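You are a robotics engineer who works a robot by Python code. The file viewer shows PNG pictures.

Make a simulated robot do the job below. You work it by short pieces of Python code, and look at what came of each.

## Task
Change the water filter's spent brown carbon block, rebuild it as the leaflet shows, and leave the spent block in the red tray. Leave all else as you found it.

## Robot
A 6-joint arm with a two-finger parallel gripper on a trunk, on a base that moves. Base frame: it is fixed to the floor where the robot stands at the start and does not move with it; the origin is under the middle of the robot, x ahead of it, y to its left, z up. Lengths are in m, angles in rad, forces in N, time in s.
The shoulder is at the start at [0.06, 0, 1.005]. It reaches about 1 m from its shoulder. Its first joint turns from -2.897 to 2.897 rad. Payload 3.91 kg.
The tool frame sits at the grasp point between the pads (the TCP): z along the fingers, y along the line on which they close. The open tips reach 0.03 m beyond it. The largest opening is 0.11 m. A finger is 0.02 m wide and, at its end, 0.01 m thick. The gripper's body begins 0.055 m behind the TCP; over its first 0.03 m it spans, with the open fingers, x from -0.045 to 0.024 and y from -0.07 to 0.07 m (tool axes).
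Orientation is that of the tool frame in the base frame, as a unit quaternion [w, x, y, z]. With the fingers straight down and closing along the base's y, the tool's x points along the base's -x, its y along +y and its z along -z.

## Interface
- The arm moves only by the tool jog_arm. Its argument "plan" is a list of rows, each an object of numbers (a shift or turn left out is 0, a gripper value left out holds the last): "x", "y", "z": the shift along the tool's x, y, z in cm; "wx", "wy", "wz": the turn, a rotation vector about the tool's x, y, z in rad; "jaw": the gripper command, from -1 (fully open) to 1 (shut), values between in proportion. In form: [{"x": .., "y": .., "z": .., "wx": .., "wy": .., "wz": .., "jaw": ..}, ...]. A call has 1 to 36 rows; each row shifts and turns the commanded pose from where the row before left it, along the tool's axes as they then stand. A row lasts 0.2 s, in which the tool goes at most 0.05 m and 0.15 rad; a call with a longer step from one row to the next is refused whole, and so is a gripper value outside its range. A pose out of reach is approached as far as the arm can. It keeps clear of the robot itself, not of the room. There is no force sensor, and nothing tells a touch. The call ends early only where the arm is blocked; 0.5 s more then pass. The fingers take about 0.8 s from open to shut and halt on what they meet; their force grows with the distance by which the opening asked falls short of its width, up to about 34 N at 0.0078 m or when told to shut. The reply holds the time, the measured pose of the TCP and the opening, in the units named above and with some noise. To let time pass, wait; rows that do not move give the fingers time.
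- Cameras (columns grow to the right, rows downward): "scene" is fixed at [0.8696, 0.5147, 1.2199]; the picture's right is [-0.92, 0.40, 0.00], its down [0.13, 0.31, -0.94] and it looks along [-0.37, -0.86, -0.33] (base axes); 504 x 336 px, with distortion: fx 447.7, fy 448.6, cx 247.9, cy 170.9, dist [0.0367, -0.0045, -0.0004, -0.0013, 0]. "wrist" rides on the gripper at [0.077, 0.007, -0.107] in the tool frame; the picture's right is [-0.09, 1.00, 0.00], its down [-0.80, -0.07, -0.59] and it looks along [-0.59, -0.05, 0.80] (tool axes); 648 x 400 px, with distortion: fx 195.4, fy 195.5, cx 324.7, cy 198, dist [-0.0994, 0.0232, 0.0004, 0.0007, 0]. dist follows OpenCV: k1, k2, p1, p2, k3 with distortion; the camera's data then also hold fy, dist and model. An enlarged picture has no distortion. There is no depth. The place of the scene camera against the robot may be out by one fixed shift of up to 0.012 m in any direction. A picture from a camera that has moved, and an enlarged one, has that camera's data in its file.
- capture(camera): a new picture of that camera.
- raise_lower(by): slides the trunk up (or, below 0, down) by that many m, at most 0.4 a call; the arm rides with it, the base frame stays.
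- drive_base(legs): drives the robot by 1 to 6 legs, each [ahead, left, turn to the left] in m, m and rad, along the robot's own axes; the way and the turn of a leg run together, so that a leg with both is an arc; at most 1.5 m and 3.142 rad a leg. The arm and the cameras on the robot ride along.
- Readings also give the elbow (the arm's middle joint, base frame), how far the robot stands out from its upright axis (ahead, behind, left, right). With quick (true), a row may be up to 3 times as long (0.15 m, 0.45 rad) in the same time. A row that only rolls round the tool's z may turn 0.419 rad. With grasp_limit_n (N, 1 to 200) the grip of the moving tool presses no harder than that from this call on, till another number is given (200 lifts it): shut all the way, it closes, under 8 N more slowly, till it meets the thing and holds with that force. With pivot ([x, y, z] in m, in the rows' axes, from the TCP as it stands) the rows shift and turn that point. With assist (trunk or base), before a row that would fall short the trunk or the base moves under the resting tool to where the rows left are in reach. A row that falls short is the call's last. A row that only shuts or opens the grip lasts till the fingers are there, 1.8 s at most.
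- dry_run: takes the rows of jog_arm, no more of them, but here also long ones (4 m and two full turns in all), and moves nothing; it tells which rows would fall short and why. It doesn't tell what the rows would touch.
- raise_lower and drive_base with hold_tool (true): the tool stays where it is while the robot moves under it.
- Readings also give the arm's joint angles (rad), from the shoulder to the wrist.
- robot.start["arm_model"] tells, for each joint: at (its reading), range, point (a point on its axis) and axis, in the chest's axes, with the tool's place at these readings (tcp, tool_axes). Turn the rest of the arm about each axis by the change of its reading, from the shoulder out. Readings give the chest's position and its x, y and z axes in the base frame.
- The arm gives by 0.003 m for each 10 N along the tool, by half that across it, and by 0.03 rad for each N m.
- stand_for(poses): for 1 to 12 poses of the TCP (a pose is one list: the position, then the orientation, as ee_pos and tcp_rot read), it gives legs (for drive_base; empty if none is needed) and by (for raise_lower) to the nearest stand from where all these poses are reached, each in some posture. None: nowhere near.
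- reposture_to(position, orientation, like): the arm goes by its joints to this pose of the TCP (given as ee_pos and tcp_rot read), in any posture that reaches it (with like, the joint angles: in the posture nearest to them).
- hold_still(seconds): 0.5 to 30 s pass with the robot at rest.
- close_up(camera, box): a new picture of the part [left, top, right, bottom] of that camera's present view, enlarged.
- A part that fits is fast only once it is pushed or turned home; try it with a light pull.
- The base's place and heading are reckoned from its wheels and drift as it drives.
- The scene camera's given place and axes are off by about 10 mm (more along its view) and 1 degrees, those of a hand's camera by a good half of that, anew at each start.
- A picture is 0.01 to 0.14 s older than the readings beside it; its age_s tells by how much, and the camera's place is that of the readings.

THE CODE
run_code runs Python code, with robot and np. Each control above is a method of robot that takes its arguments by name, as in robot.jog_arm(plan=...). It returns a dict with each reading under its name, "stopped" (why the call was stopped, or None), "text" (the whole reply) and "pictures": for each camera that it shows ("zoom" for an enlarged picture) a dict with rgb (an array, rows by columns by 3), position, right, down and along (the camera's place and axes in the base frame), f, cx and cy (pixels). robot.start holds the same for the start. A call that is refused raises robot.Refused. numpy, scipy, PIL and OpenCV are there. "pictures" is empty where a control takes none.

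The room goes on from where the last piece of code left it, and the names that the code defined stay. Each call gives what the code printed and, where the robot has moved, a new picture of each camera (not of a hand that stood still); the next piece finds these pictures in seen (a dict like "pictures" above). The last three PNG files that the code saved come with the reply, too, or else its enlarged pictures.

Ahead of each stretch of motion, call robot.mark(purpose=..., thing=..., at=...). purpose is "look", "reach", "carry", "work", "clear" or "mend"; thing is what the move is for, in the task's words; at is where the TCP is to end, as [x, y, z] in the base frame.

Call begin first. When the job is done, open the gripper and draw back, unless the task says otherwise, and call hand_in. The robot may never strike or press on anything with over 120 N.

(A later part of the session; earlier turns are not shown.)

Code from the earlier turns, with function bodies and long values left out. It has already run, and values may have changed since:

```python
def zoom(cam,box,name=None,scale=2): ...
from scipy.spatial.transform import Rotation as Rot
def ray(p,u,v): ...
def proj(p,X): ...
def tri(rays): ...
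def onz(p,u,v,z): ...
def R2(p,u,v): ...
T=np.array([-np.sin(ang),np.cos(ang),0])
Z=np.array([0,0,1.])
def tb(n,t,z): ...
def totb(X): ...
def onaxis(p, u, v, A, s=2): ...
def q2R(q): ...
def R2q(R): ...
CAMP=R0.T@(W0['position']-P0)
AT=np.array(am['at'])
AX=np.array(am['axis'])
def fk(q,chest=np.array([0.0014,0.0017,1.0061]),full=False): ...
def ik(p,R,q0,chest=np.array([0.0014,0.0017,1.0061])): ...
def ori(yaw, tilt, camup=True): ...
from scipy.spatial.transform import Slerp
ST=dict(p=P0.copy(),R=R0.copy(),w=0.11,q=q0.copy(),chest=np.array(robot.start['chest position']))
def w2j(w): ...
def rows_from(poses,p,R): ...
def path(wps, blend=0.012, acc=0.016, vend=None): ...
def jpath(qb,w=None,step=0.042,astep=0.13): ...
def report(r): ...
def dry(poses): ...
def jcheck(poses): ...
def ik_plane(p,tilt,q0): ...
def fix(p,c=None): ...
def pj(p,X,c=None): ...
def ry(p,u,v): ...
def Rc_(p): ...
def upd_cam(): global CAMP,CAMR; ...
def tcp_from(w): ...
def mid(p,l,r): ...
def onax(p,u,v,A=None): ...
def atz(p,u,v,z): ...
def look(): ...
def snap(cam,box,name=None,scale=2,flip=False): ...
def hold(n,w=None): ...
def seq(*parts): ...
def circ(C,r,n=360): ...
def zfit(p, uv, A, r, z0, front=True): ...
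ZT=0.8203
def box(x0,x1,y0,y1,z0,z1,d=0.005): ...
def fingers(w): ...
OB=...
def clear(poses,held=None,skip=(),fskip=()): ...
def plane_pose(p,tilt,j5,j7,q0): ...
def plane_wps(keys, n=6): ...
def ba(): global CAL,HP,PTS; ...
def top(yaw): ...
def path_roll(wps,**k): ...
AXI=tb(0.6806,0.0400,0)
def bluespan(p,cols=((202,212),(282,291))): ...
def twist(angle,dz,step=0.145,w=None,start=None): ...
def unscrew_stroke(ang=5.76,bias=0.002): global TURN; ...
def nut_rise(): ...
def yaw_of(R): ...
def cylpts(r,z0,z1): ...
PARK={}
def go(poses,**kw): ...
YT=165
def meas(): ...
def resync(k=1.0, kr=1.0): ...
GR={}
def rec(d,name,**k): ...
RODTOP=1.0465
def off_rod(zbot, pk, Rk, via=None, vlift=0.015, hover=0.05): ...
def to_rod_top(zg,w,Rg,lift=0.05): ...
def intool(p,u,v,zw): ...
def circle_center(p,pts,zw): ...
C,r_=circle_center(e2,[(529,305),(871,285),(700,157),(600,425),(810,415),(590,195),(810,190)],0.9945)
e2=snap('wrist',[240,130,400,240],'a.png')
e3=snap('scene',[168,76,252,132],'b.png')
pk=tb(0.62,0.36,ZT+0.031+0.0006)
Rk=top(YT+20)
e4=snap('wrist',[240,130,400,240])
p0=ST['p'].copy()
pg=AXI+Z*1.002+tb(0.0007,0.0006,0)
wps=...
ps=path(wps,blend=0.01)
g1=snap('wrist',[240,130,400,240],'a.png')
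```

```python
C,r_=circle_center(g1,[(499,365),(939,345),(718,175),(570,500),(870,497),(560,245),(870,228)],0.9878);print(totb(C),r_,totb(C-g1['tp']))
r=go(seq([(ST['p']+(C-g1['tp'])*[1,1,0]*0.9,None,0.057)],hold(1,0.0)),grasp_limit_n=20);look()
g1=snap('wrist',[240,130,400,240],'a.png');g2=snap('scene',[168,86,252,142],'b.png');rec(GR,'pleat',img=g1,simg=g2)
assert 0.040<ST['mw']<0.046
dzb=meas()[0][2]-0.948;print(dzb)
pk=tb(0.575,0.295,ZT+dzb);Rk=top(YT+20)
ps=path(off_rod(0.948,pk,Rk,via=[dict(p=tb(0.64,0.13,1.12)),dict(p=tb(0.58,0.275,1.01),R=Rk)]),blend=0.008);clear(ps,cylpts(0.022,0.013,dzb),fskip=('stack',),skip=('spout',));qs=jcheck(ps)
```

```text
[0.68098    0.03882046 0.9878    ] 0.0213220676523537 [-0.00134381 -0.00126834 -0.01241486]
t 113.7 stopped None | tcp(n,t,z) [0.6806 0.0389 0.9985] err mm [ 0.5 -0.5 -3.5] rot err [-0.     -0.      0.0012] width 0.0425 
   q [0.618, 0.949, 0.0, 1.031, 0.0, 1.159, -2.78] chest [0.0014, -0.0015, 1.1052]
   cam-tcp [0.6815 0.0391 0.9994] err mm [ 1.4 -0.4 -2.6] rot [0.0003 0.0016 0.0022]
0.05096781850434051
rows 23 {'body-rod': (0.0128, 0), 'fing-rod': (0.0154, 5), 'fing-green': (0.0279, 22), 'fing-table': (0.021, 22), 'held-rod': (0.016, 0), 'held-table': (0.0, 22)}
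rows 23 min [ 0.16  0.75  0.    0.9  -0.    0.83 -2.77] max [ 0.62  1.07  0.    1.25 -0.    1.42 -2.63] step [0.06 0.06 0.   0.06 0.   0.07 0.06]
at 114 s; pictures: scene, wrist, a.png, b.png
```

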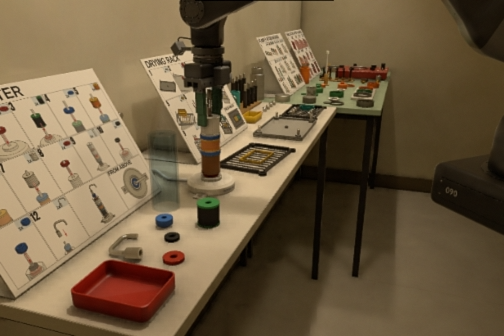

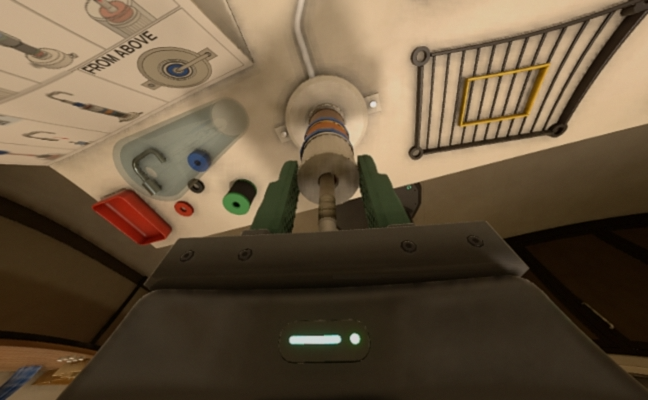

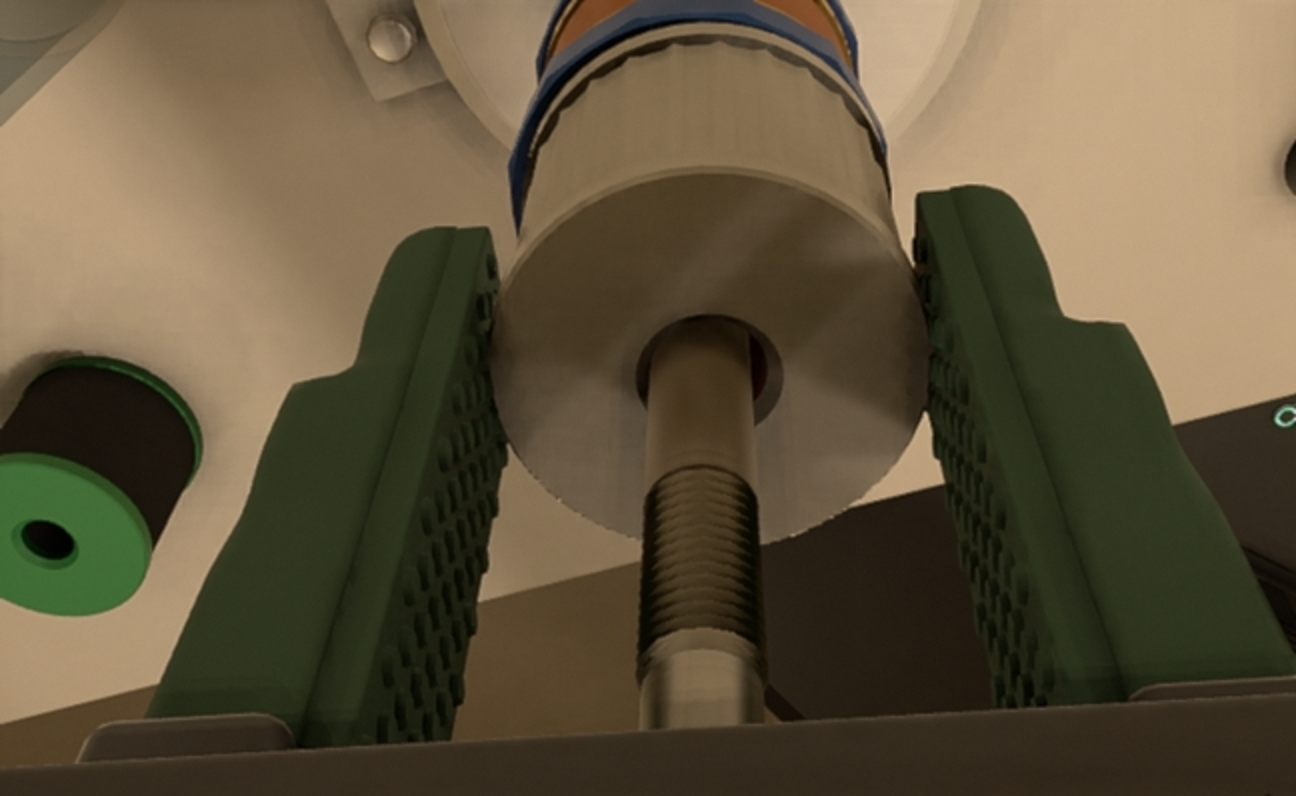

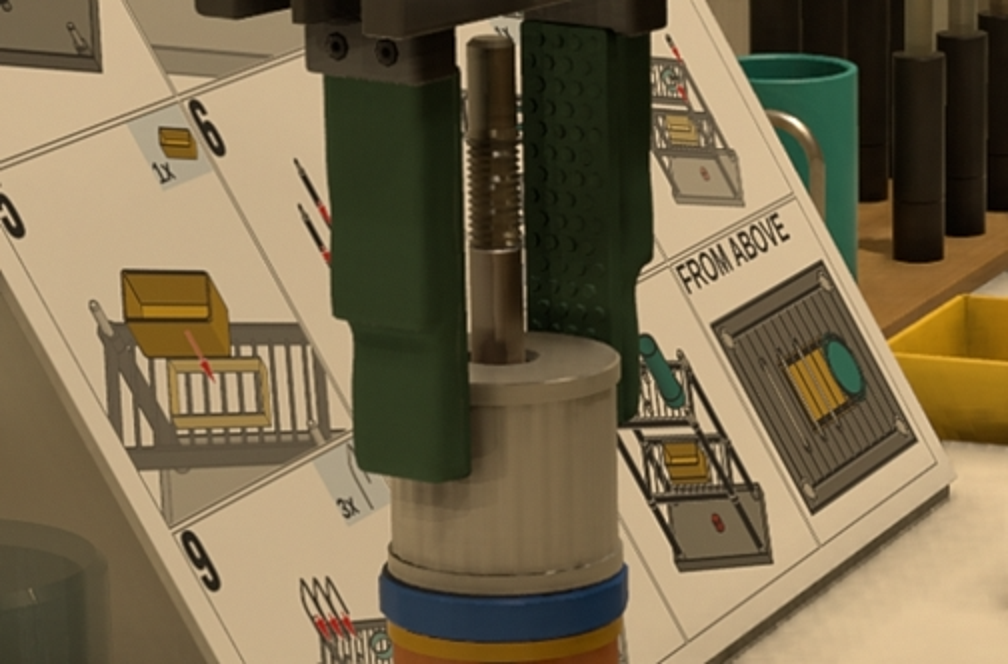

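```python
wps=off_rod(0.948,pk,Rk,via=[dict(p=tb(0.64,0.13,1.12)),dict(p=tb(0.58,0.275,1.01),R=Rk)])
for k in wps[:3]:k['p']=k['p']+T*0.0007+Z*0.002
ps=path(wps,blend=0.008)
robot.mark(purpose='carry',thing='pleated cartridge',at=pk.tolist())
r=go(ps);look()
g3=snap('wrist',[240,130,400,240],'a.png');g4=snap('scene',[160,195,250,255],'b.png')
```

```text
t 118.7 stopped None | tcp(n,t,z) [0.5754 0.2941 0.8716] err mm [ 0.4 -0.9  0.3] rot err [-0.0037 -0.0016  0.0028] width 0.0425 
   q [0.159, 1.063, 0.0, 1.248, -0.005, 0.829, -2.665] chest [0.0014, 0.0003, 1.1054]
   cam-tcp [0.5752 0.2946 0.8722] err mm [ 0.2 -0.4  0.9] rot [-0.0026 -0.0027  0.0021]
at 119 s; pictures: scene, wrist, a.png, b.png
```

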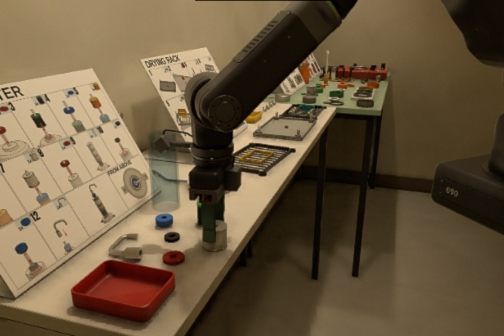

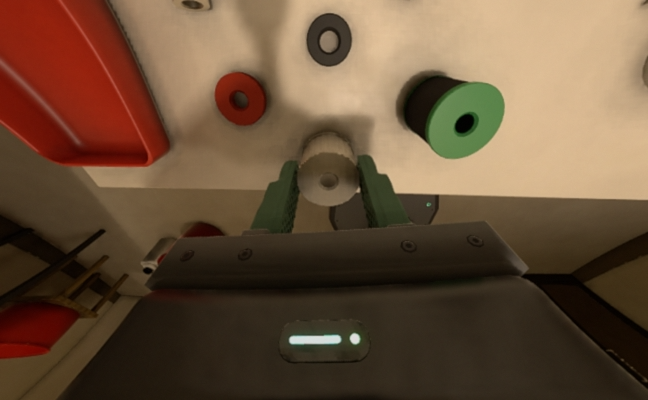

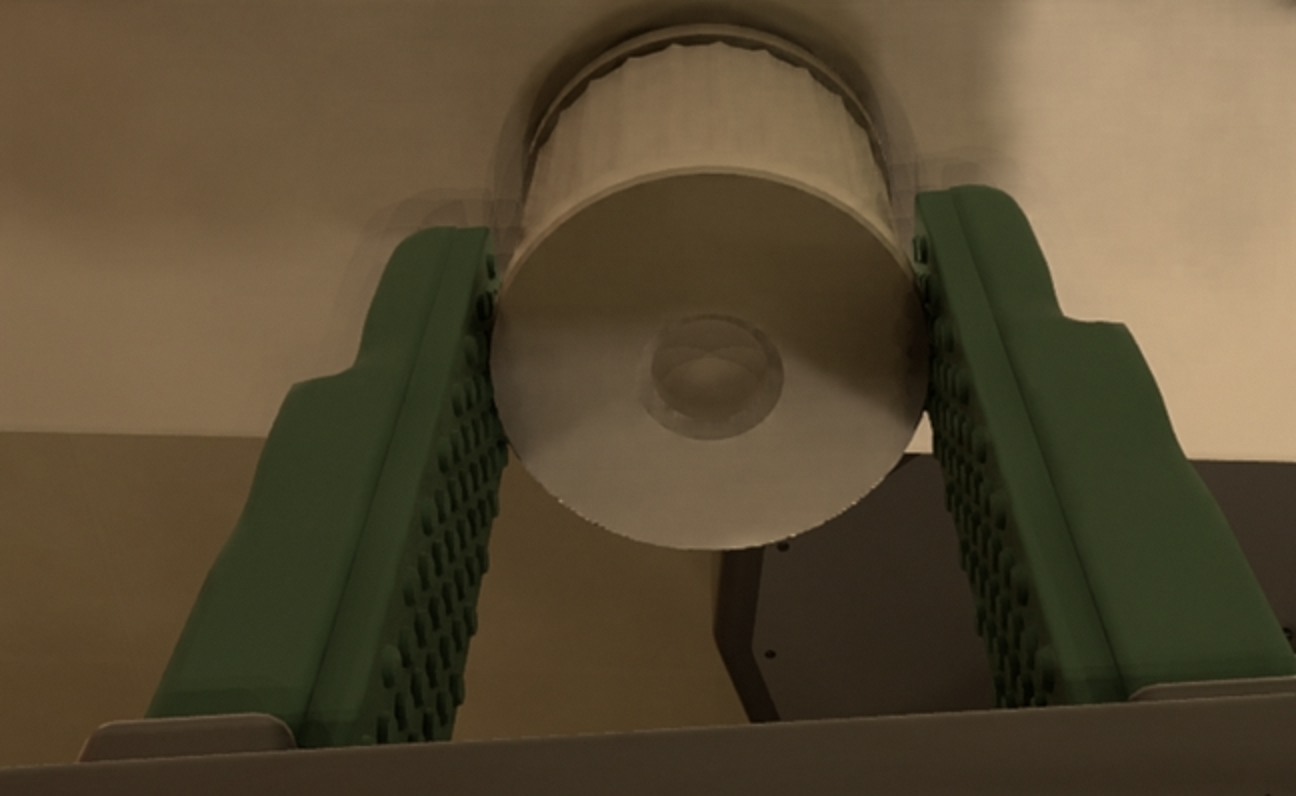

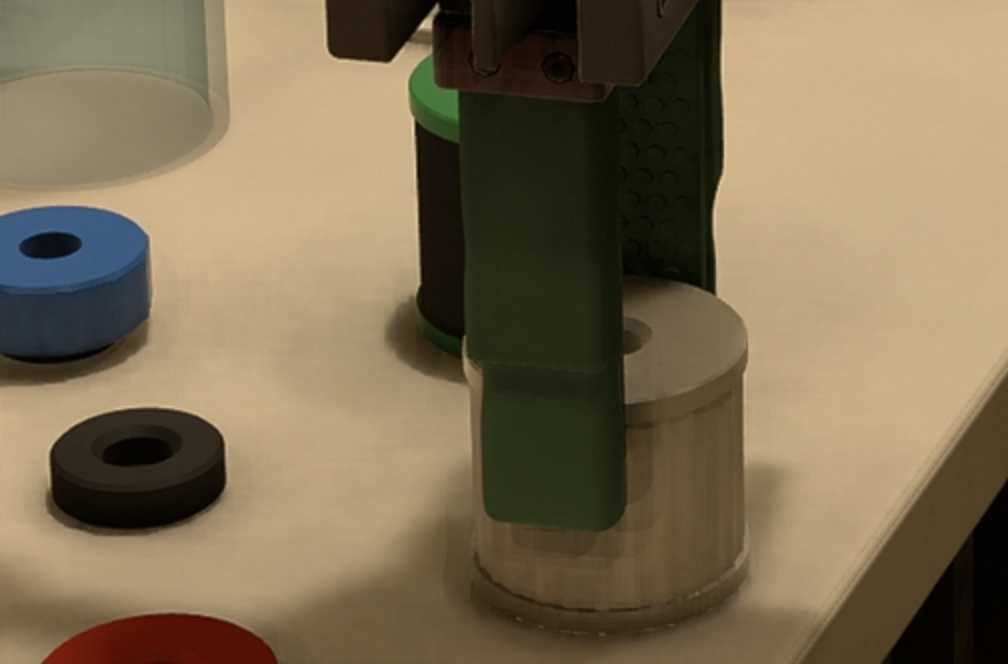

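```python
DG=0.018  # the part's axis lies this far beyond the TCP
def side_tcp(A,zc,R): return np.array([A[0],A[1],zc])-R[:,2]*DG
def fore_end(q):
    p,R,pts=fk(q,ST['chest'],True)
    Rm=np.eye(3)
    for i in (0,1,3):Rm=Rm@Rot.from_rotvec(AX[i]/np.linalg.norm(AX[i])*(q[i]-AT[i])).as_matrix()
    a=Rm@AX[4];return pts[4]+a*((pts[5]-pts[4])@a),pts[5],pts[3]
for nm,A_,zc,yaw in [('rod lo',AXI,0.88,35),('rod hi',AXI,1.10,35),('orange park',tb(0.575,0.08,0),0.838,45),('pleat top',tb(0.575,0.295,0),0.872,65),('green',tb(0.6166,0.2165,0),0.844,55),('tray',tb(0.648,0.476,0),0.85,75)]:
    R=ori(yaw,30);p=side_tcp(A_,zc,R)
    for g in ([.7,.9,0,1.6,-1,-.6,-2.5],[.7,.9,0,1.6,2,.6,.6]):
        q,e=ik(p,R,g,ST['chest']);fe,wc,el=fore_end(q);print(nm,q.round(2),round(e,4),'forearm end',totb(fe).round(3),'wrist',totb(wc).round(3))
```

```text
rod lo [ 0.87  1.14  0.    1.68 -0.94 -0.83 -2.84] 0.0 forearm end [ 0.479 -0.026  0.974] wrist [ 0.522 -0.071  0.991]
rod lo [0.98 1.1  0.   1.39 1.78 0.74 0.76] 0.0 forearm end [ 0.568 -0.097  1.03 ] wrist [ 0.522 -0.071  0.991]
rod hi [ 0.93  0.69  0.    1.71 -1.41 -0.69 -2.27] 0.0 forearm end [ 0.478 -0.051  1.168] wrist [ 0.522 -0.071  1.211]
rod hi [0.91 0.65 0.   1.4  1.31 0.7  1.43] 0.0 forearm end [ 0.554 -0.06   1.267] wrist [ 0.522 -0.071  1.211]
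orange park [ 0.87  1.2   0.    1.9  -0.96 -1.02 -3.1 ] 0.0 forearm end [ 0.391 -0.012  0.947] wrist [ 0.438 -0.057  0.949]
orange park [1.   1.15 0.   1.6  1.83 0.9  0.43] 0.0 forearm end [ 0.49  -0.089  0.973] wrist [ 0.438 -0.057  0.95 ]
pleat top [ 0.47  1.13  0.    1.78 -1.   -0.91 -2.92] 0.0 forearm end [0.433 0.14  0.971] wrist [0.493 0.12  0.983]
pleat top [0.57 1.09 0.   1.49 1.76 0.82 0.65] 0.0 forearm end [0.549 0.116 1.018] wrist [0.493 0.12  0.983]
green [ 0.6   1.2   0.    1.74 -0.94 -0.92 -2.95] 0.0 forearm end [0.45  0.09  0.945] wrist [0.506 0.058 0.955]
green [0.71 1.16 0.   1.45 1.82 0.81 0.61] 0.0 forearm end [0.56  0.043 0.988] wrist [0.506 0.058 0.955]
tray [ 0.26  1.32  0.    1.26 -1.25 -0.76 -2.52] 0.0 forearm end [0.542 0.285 0.929] wrist [0.598 0.289 0.961]
tray [0.29 1.28 0.   0.97 1.51 0.73 1.11] 0.0 forearm end [0.633 0.31  1.012] wrist [0.598 0.289 0.961]
at 119 s; pictures: none, as the robot has not moved
```

```python
DG=0.015;YR=35;RR_=ori(YR,30)
OB['pleat']=(0.5753,0.2945,0.0222,0.860);OB['stack']=(0.6806,0.04,0.0235,0.948)
def armclear(qs):
    best={}
    for q in qs:
        fe,wc,el=fore_end(q)
        for nm,X,r0 in [('fe',fe,0.06),('wc',wc,0.06),('fa',fe*0.7+el*0.3,0.06)]:
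            X=totb(X)
            for k,(n,t,r_,zt) in OB.items():
                d=np.hypot(max(np.hypot(X[0]-n,X[1]-t)-r_,0),max(X[2]-zt,0))-r0
                best[nm+'-'+k]=min(best.get(nm+'-'+k,9),round(d,3))
    print({k:float(v) for k,v in best.items() if v<0.05})
ZC6=0.940+0.0012+0.01155
pg=side_tcp(AXI,ZC6,RR_);ppre=pg-RR_[:,2]*0.075
qb,e=ik(ppre,RR_,[.9,.9,0,1.5,1.6,.7,1.0],ST['chest']);print(qb,totb(ppre))
pup=tb(0.555,0.27,0.99);qa,e=ik(pup,ST['R'],ST['q'],ST['chest'])
qs=[qa+(qb-qa)*u for u in np.linspace(0,1,21)]
pp=[(*fk(q,ST['chest']),0.068) for q in qs];pp=[(p,Rot.from_matrix(R).as_matrix(),w) for p,R,w in pp]
for p,R,w in pp[::2]:print(totb(p).round(3),totb(R[:,2]).round(2),totb(p+R@CAMP).round(3))
sv=dict(ST);ST['p']=pup;clear(pp);ST.update(sv);armclear(qs)
```

```text
[1.05330508 0.81409455 0.         1.54675571 1.58326057 0.77657461 0.94811021] [ 0.61675342 -0.00470586  0.99775   ]
[0.555 0.27  0.99 ] [ 0. -0. -1.] [0.632 0.27  1.097]
[0.552 0.245 0.978] [-0.05  0.12 -0.99] [0.624 0.193 1.076]
[0.551 0.223 0.97 ] [-0.07  0.24 -0.97] [0.593 0.13  1.054]
[0.552 0.203 0.965] [-0.05  0.37 -0.93] [0.551 0.092 1.036]
[0.557 0.183 0.963] [ 0.    0.48 -0.88] [0.51  0.077 1.027]
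[0.564 0.161 0.965] [ 0.09  0.56 -0.82] [0.483 0.08  1.03 ]
[0.574 0.137 0.968] [ 0.2   0.62 -0.76] [0.477 0.089 1.045]
[0.585 0.11  0.974] [ 0.32  0.65 -0.69] [0.493 0.089 1.067]
[0.597 0.077 0.981] [ 0.46  0.63 -0.62] [0.523 0.069 1.09 ]
[0.608 0.039 0.989] [ 0.59  0.58 -0.56] [0.555 0.024 1.109]
[ 0.617 -0.005  0.998] [ 0.71  0.5  -0.5 ] [ 0.577 -0.041  1.118]
rows 21 {'fing-rod': (0.0139, 18), 'fing-stack': (0.0297, 18)}
{}
at 119 s; pictures: none, as the robot has not moved
```

```python
def jwps(qa,qb,n=16,**k):
    out=[]
    for u in np.linspace(0,1,n+1)[1:]:
        p,R=fk(qa+(qb-qa)*u,ST['chest']);out.append(dict(p=p,R=Rot.from_matrix(R).as_matrix(),**k))
    return out
r=go(seq(hold(1,0.058)));look();g3=snap('wrist',[240,130,400,240]);rec(PARK,'pleat',img=g3)
pfar=pg-RR_[:,2]*0.125
qb,e=ik(pfar,RR_,[.9,.9,0,1.5,1.6,.7,1.0],ST['chest'])
pup=tb(0.555,0.275,0.98);qa,e=ik(pup,ST['R'],ST['q'],ST['chest'])
wps=[dict(p=ST['p']+Z*0.04,v=0.03),dict(p=pup)]+jwps(qa,qb,wv=0.24)
wps[-1]['R']=RR_;wps+=[dict(p=pg-RR_[:,2]*0.05,w=0.068,v=0.03)]
ps=path(wps,blend=0.01);clear(ps);qs=jcheck(ps);armclear(qs)
print(max(Rot.from_matrix(a[1].T@b[1]).magnitude() for a,b in zip(ps,ps[1:])))
```

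```text
t 119.6 stopped None | tcp(n,t,z) [0.5758 0.296  0.8689] err mm [ 0.8  1.  -2.4] rot err [-0.0045  0.0003  0.0028] width 0.0576 
   q [0.159, 1.068, 0.0, 1.246, -0.005, 0.827, -2.667] chest [0.0013, -0.0015, 1.1044]
   cam-tcp [0.5764 0.2958 0.8687] err mm [ 1.4  0.8 -2.5] rot [-0.0038 -0.0021  0.001 ]
rows 31 {'fing-stack': (0.0289, 30), 'fing-green': (0.0216, 0), 'fing-pleat': (0.0063, 0), 'fing-table': (0.0242, 0)}
rows 31 min [ 0.16  0.73  0.    1.25 -0.    0.75 -2.67] max [1.11 1.05 0.   1.61 1.61 0.97 0.96] step [0.04 0.08 0.   0.04 0.07 0.04 0.16]
{}
0.23917102351030223
at 120 s; pictures: scene, wrist, 196_zoom.png
```

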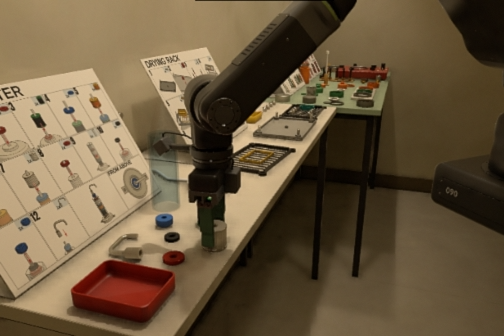

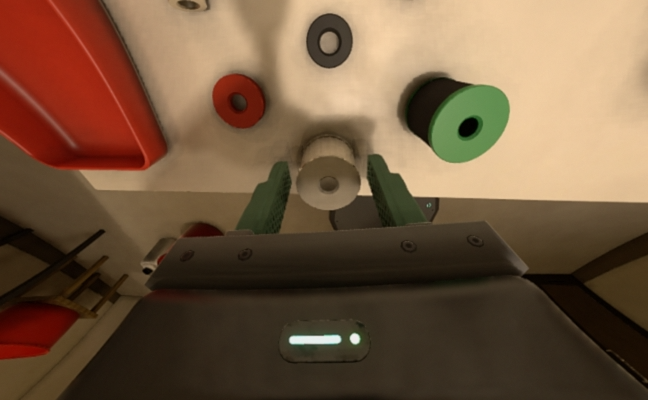

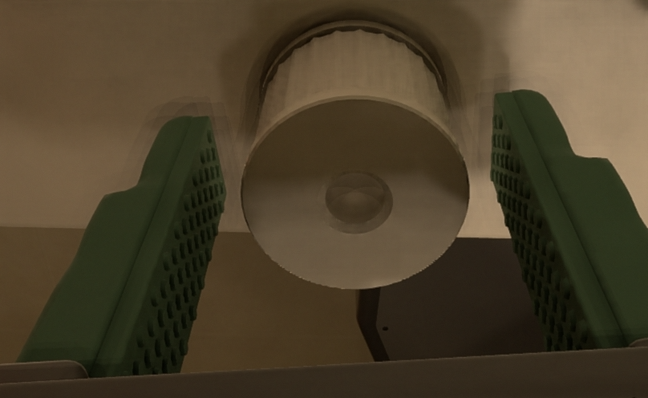

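```python
resync(0.8,0.4)
wps[0]['p']=ST['p']+Z*0.04
ps=path(wps,blend=0.01)
robot.mark(purpose='reach',thing='upper blue spacer',at=pg.tolist())
r=go(ps,quick=True);look()
h1=snap('wrist',[240,110,400,240],'a.png');h2=snap('scene',[168,90,288,170],'b.png')
```

```text
t 126.7 stopped None | tcp(n,t,z) [0.6351 0.0071 0.9871] err mm [ 0.6 -0.6  1.9] rot err [0.0019 0.0024 0.0003] width 0.0704 
   q [1.019, 0.852, 0.0, 1.508, 1.607, 0.754, 0.949] chest [0.0003, -0.0014, 1.1041]
   cam-tcp [0.6343 0.0072 0.9872] err mm [-0.2 -0.5  2. ] rot [ 0.0027  0.0007 -0.0012]
at 127 s; pictures: scene, wrist, a.png, b.png
```

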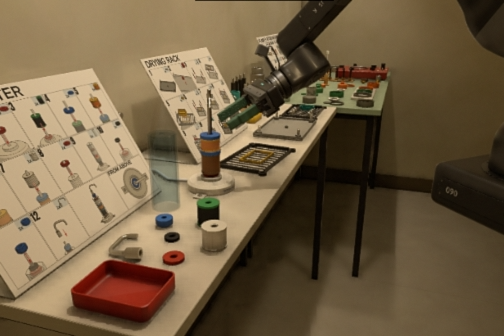

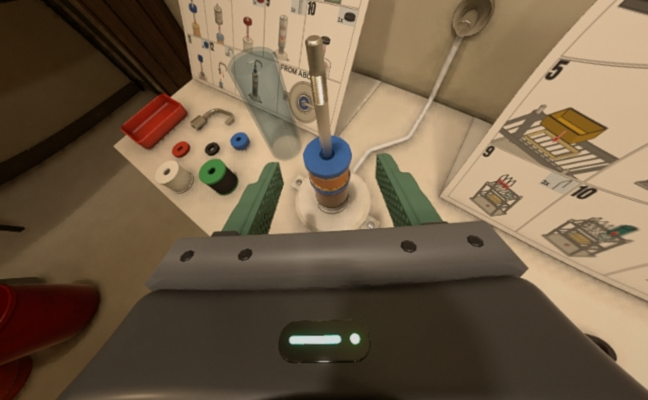

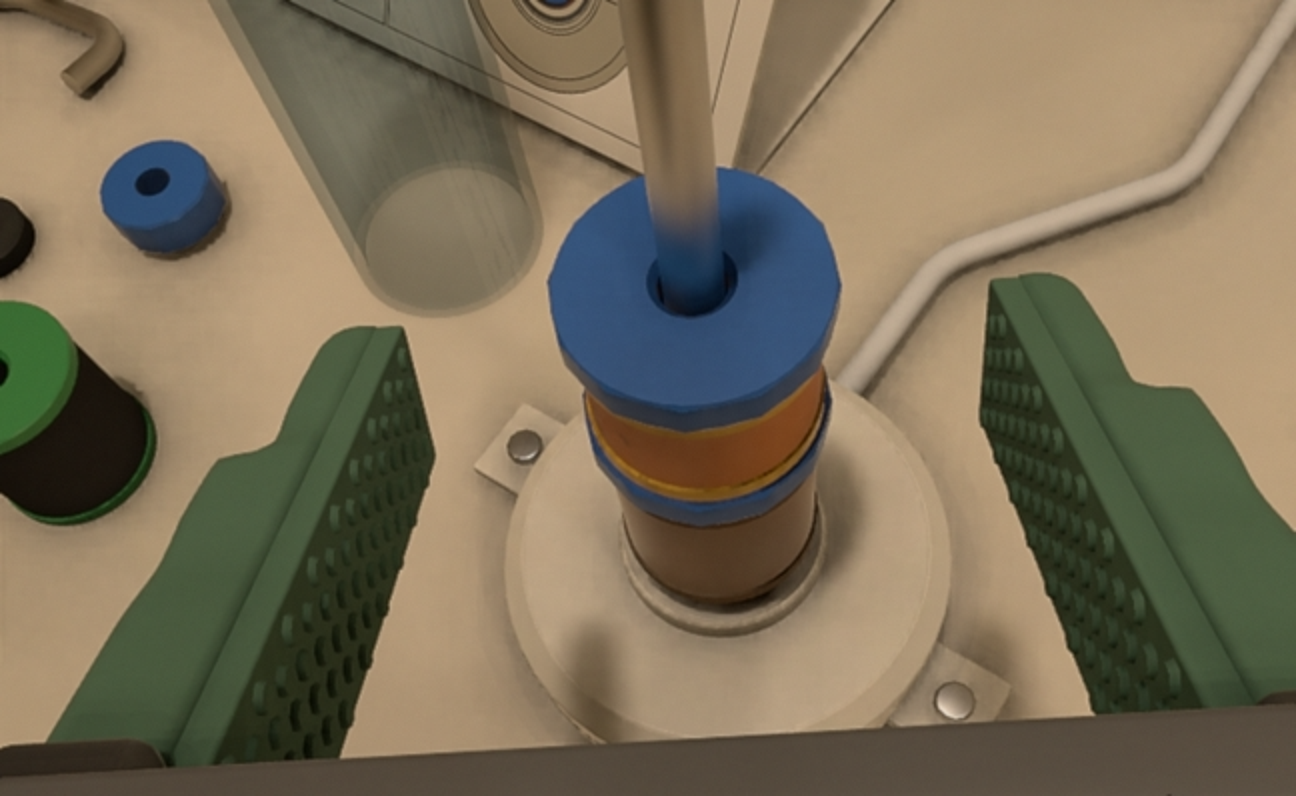

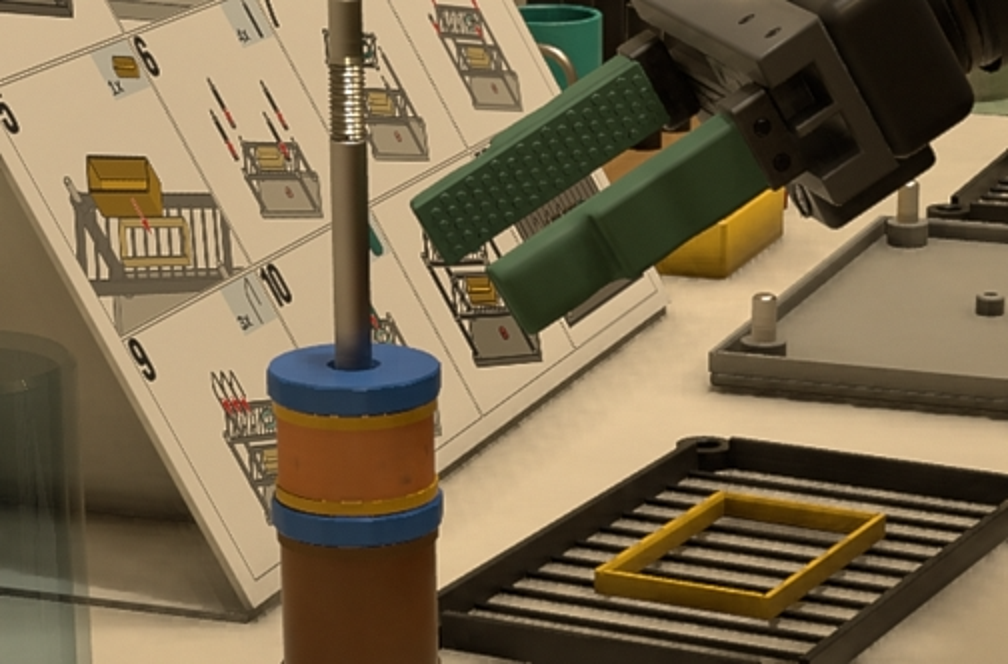

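```python
X,e=tri([ry(h1,693,284),ry(h2,353,364)]);print(totb(X),e)
mp,mR=meas()
for sx in(1,-1):print(pj(h2,mp+mR@np.array([sx*0.0094,0.0352+0.0008,0.029])))
print('ring bottom',zfit(h2,(355,417),AXI,0.0231,0),'ring top',zfit(h2,(355,388),AXI,0.0226,0),'blue4',zfit(h2,(358,546),AXI,0.0231,0),zfit(h2,(358,517),AXI,0.0226,0))
resync(0.9,0.7)
r=go(path([dict(p=pg,R=RR_,v=0.015,w=0.062)]));look()
h1=snap('wrist',[240,110,400,240],'a.png');h2=snap('scene',[168,110,252,166],'b.png')
```

```text
[0.68072798 0.04042027 0.94739351] [np.float64(8.296913080987253e-05), np.float64(8.296913080991135e-05)]
[[414.09860203 205.85305779]]
[[447.89987395 261.37537538]]
ring bottom 0.9390925614798594 ring top 0.9468376391415632 blue4 0.9034826524505446 0.9114035876417708
t 129.2 stopped None | tcp(n,t,z) [0.6689 0.0301 0.9592] err mm [-1.1 -2.4 -1. ] rot err [ 0.0056 -0.0039  0.002 ] width 0.0624 
   q [0.96, 0.942, 0.0, 1.419, 1.662, 0.717, 0.937] chest [0.0005, -0.0015, 1.1041]
   cam-tcp [0.6683 0.0297 0.9593] err mm [-1.7 -2.8 -0.9] rot [ 0.0055 -0.0014 -0.    ]
at 129 s; pictures: scene, wrist, a.png, b.png
```

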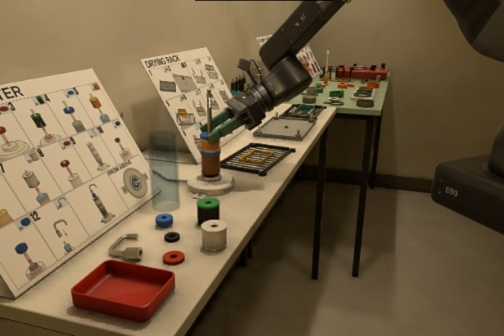

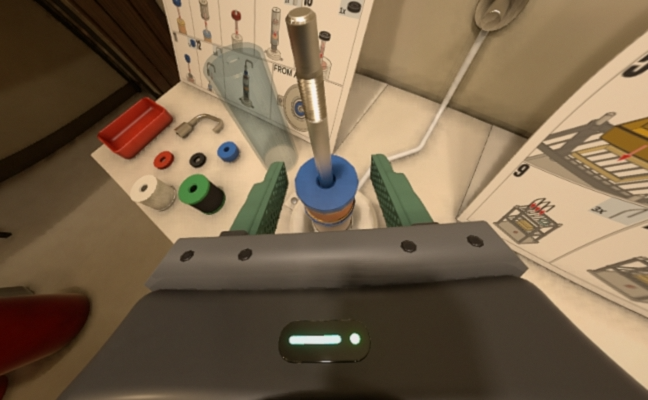

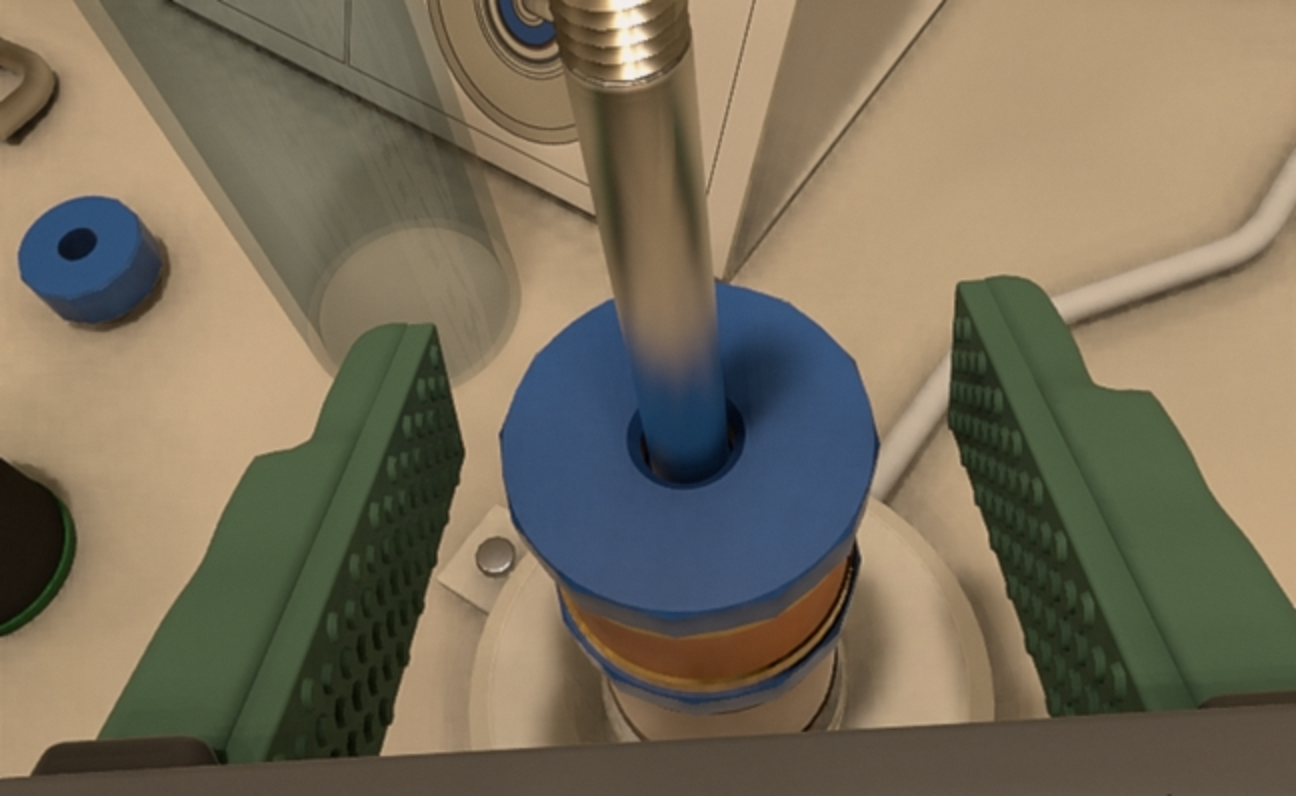

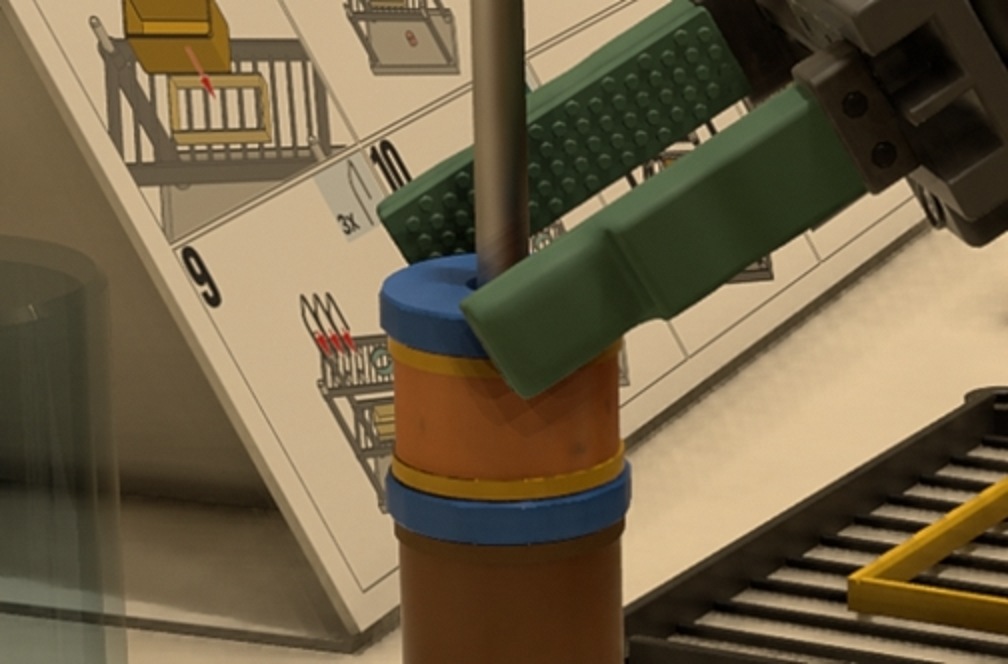

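```python
X,e=tri([ry(h1,686,440),ry(h2,503,286)]);print(totb(X),e,h1['tR'].T@(X-h1['tp']))
resync(0.9,0.0)
r=go(seq([(pg-Z*0.0003,None,0.058)],hold(1),hold(1,0.0)),grasp_limit_n=20);look()
h1=snap('wrist',[240,110,400,240],'a.png');h2=snap('scene',[168,110,252,166],'b.png');rec(GR,'blue6',img=h1,simg=h2)
```

```text
[0.68025484 0.03954619 0.94630161] [np.float64(0.0006712504280335634), np.float64(0.0006712504280335592)] [-0.00365602 -0.00116062  0.01987017]
t 130.4 stopped None | tcp(n,t,z) [0.6722 0.0332 0.9602] err mm [2.2 0.7 0.3] rot err [-0.0003  0.0007  0.001 ] width 0.0458 
   q [0.953, 0.937, 0.0, 1.417, 1.655, 0.707, 0.948] chest [0.0006, -0.0015, 1.1041]
   cam-tcp [0.6721 0.0336 0.9606] err mm [2.2 1.1 0.7] rot [-0.0005  0.0003  0.0006]
at 130 s; pictures: scene, wrist, a.png, b.png
```

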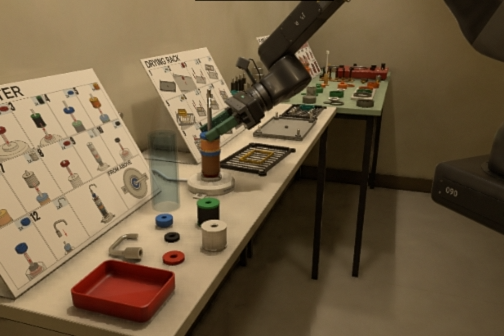

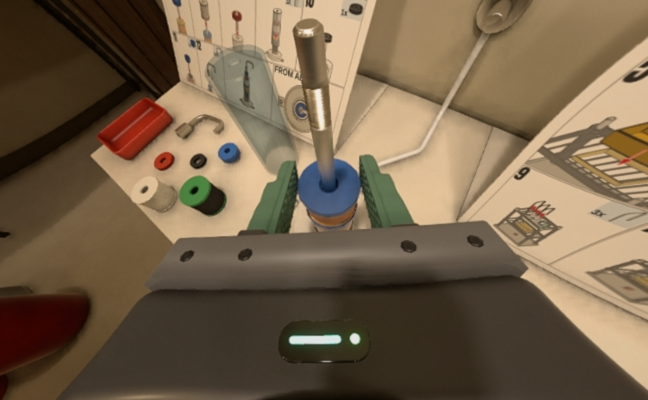

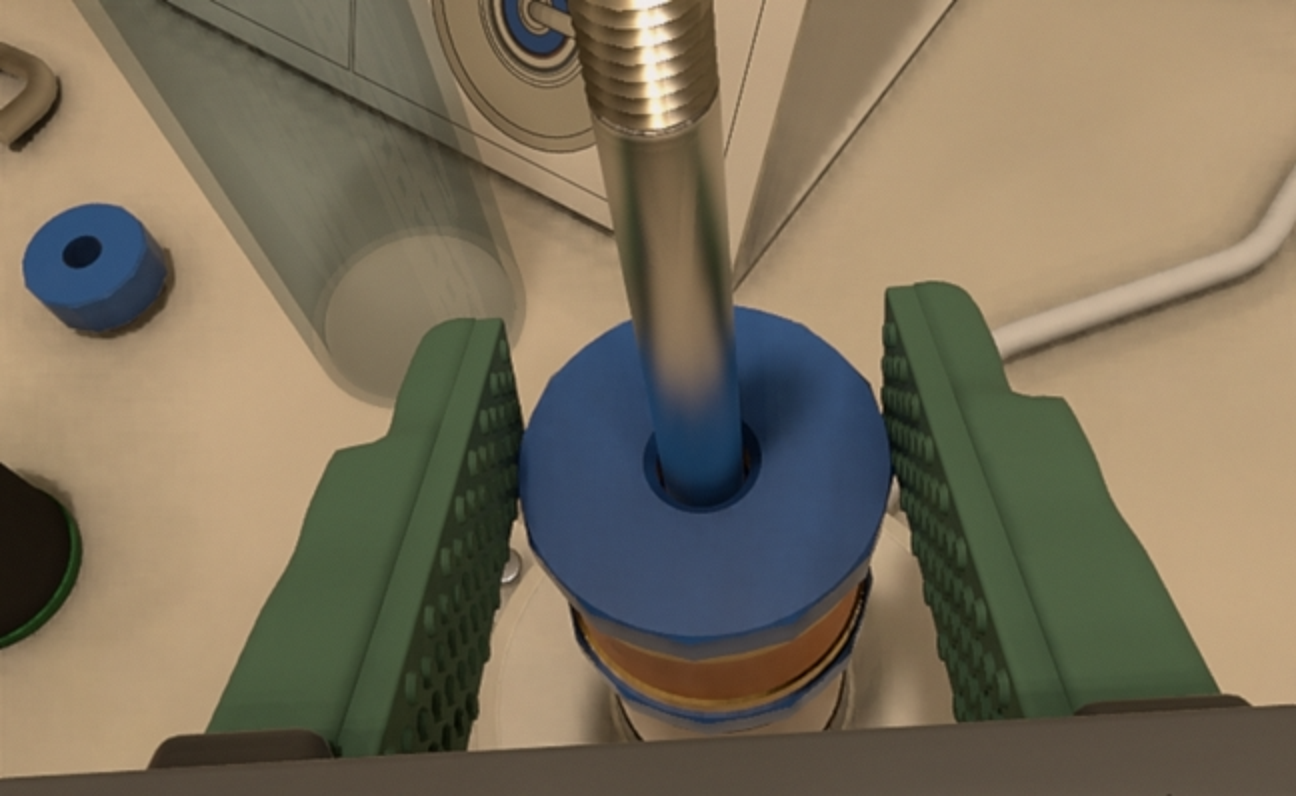

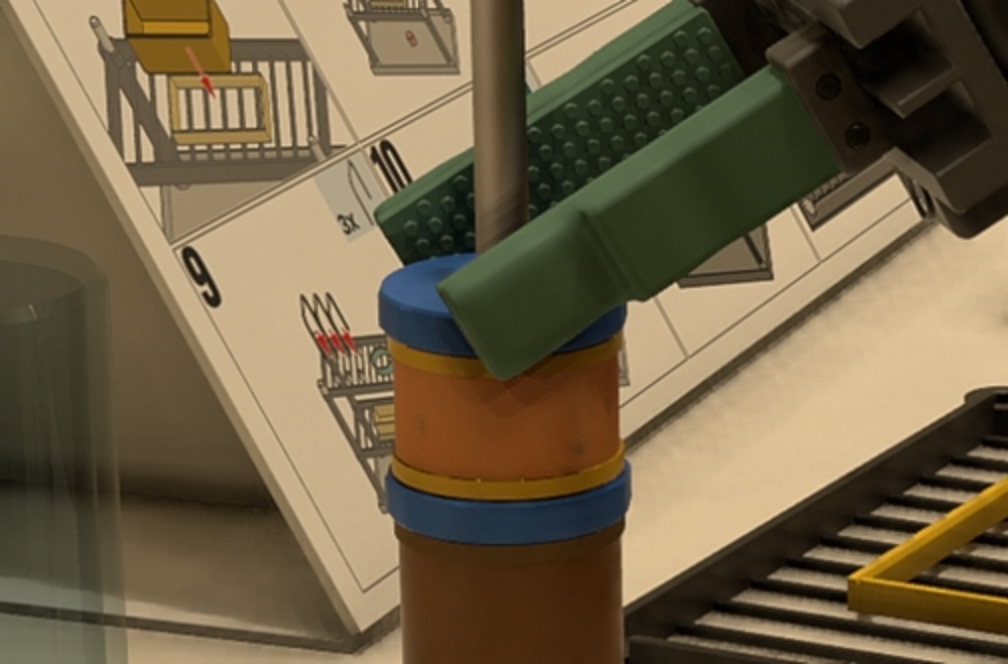

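```python
def inhand(A,zb):
    mp,mR=meas();return mR.T@(np.array([A[0],A[1],zb])-mp)
def heldpts(hb,R,r,h):
    # a cylinder whose underside centre is hb in the tool frame
    return hb+cylpts(r,0,h)@R
HB=inhand(AXI,0.9395);print(HB);GR['blue6']['hb']=HB
p0=ST['p'].copy()
robot.mark(purpose='carry',thing='upper blue spacer',at=(p0+Z*0.125).tolist())
r=go(path([dict(p=p0+Z*0.008,v=0.005),dict(p=p0+Z*(RODTOP-0.9395+0.018),v=0.014)],blend=0),grasp_limit_n=30);look()
h3=snap('wrist',[240,110,400,240],'a.png');h4=snap('scene',[168,56,252,112],'b.png');rec(GR,'blue6_up',img=h3,simg=h4)
```

```text
[-0.01275085 -0.00052746  0.0197304 ]
t 133.0 stopped None | tcp(n,t,z) [0.6687 0.0343 1.0853] err mm [-1.3  1.8  0.4] rot err [ 0.0005  0.0013 -0.0007] width 0.0452 
   q [0.913, 0.689, 0.0, 1.41, 1.367, 0.691, 1.354] chest [0.0004, -0.0012, 1.104]
   cam-tcp [0.669  0.0345 1.0852] err mm [-1.   1.9  0.2] rot [0.0028 0.0019 0.0001]
at 133 s; pictures: scene, wrist, a.png, b.png
```

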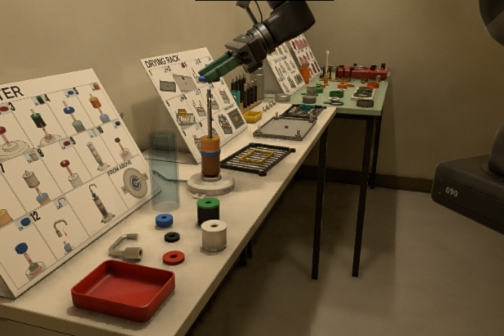

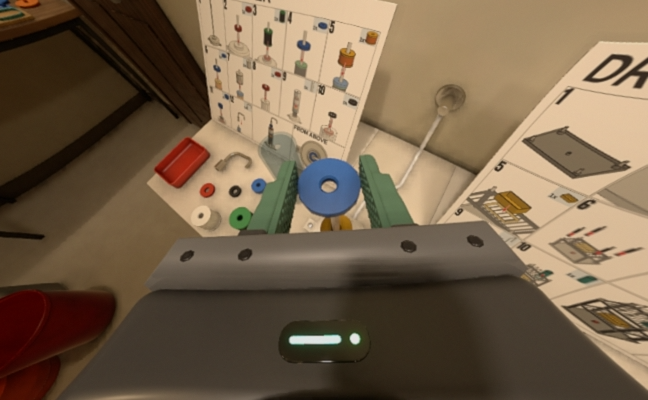

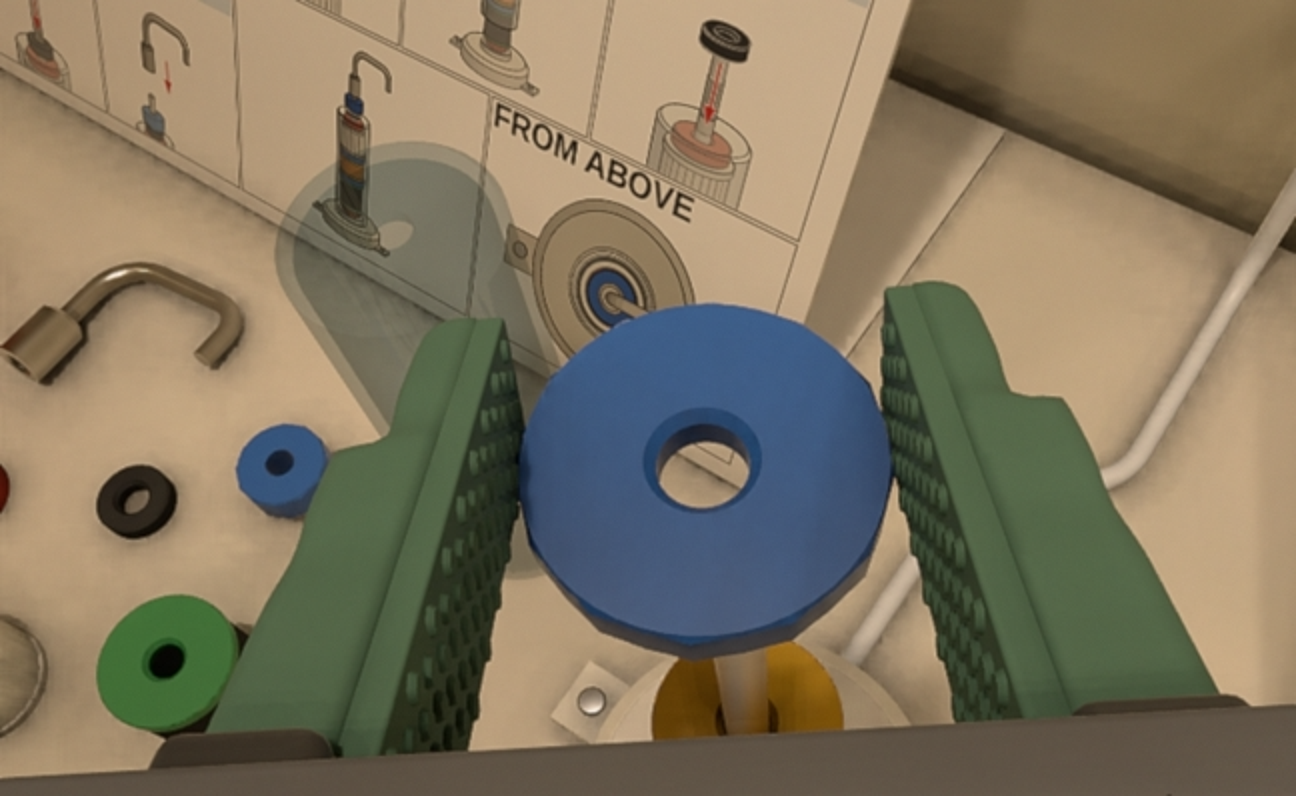

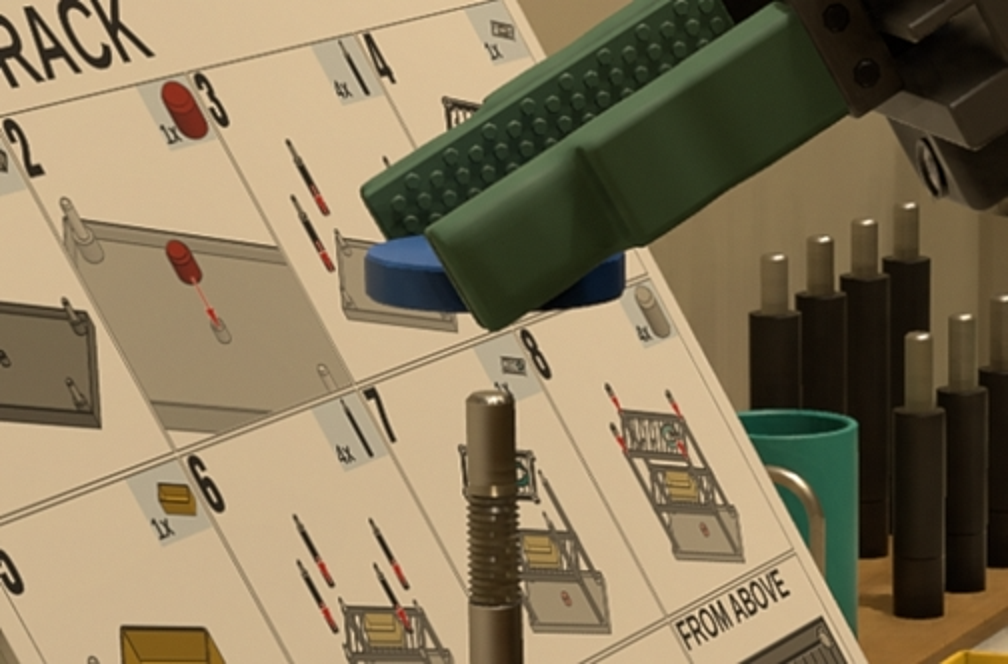

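```python
OB['stack']=(0.6806,0.04,0.0235,0.940)
def tcp_for(hb,A,zb,R): return np.array([A[0],A[1],zb])-R@hb
def side_carry(pk,Rk,hover=0.05,vend=0.004,via=None):
    p0=ST['p'].copy();Rm=Slerp([0,1],Rot.from_matrix(np.array([ST['R'],Rk])))(0.3).as_matrix()
    d=(pk-p0)*[1,1,0];L=np.linalg.norm(d);d/=L
    wps=via if via is not None else [dict(p=p0+d*min(0.08,0.6*L)-Z*0.004,R=Rm)]
    return wps+[dict(p=pk+Z*(hover+0.03)-d*0.01,R=Rk),dict(p=pk+Z*0.008,v=0.025),dict(p=pk,v=vend)]
PLE=tb(0.5755,0.295,0);Rk=ori(60,30);pk=tcp_for(HB,PLE,0.8603+0.002,Rk)
ps=path(side_carry(pk,Rk),blend=0.012);clear(ps,heldpts(HB,Rk,0.0233,0.008),skip=('spout',));qs=jcheck(ps);armclear(qs)
robot.mark(purpose='carry',thing='upper blue spacer',at=pk.tolist())
r=go(ps);look()
h5=snap('wrist',[240,110,400,240],'a.png');h6=snap('scene',[170,195,260,255],'b.png')
```

```text
rows 15 {'body-green': (0.0241, 14), 'fing-rod': (0.0169, 1), 'fing-green': (0.0239, 14), 'fing-pleat': (0.002, 14), 'held-rod': (0.0168, 1), 'held-pleat': (0.0024, 14)}
rows 15 min [0.55 0.67 0.   1.41 1.37 0.69 0.6 ] max [0.9  1.08 0.   1.56 1.88 0.78 1.35] step [0.05 0.05 0.   0.03 0.06 0.01 0.09]
{}
t 136.3 stopped None | tcp(n,t,z) [0.5728 0.2874 0.8837] err mm [2.2 2.  0.5] rot err [-0.     -0.0054 -0.0023] width 0.0452 
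   q [0.555, 1.077, 0.0, 1.52, 1.883, 0.778, 0.599] chest [0.0011, -0.0021, 1.1044]
   cam-tcp [0.5722 0.2865 0.8837] err mm [1.6 1.1 0.5] rot [ 0.0006 -0.0024 -0.0015]
at 136 s; pictures: scene, wrist, a.png, b.png
```

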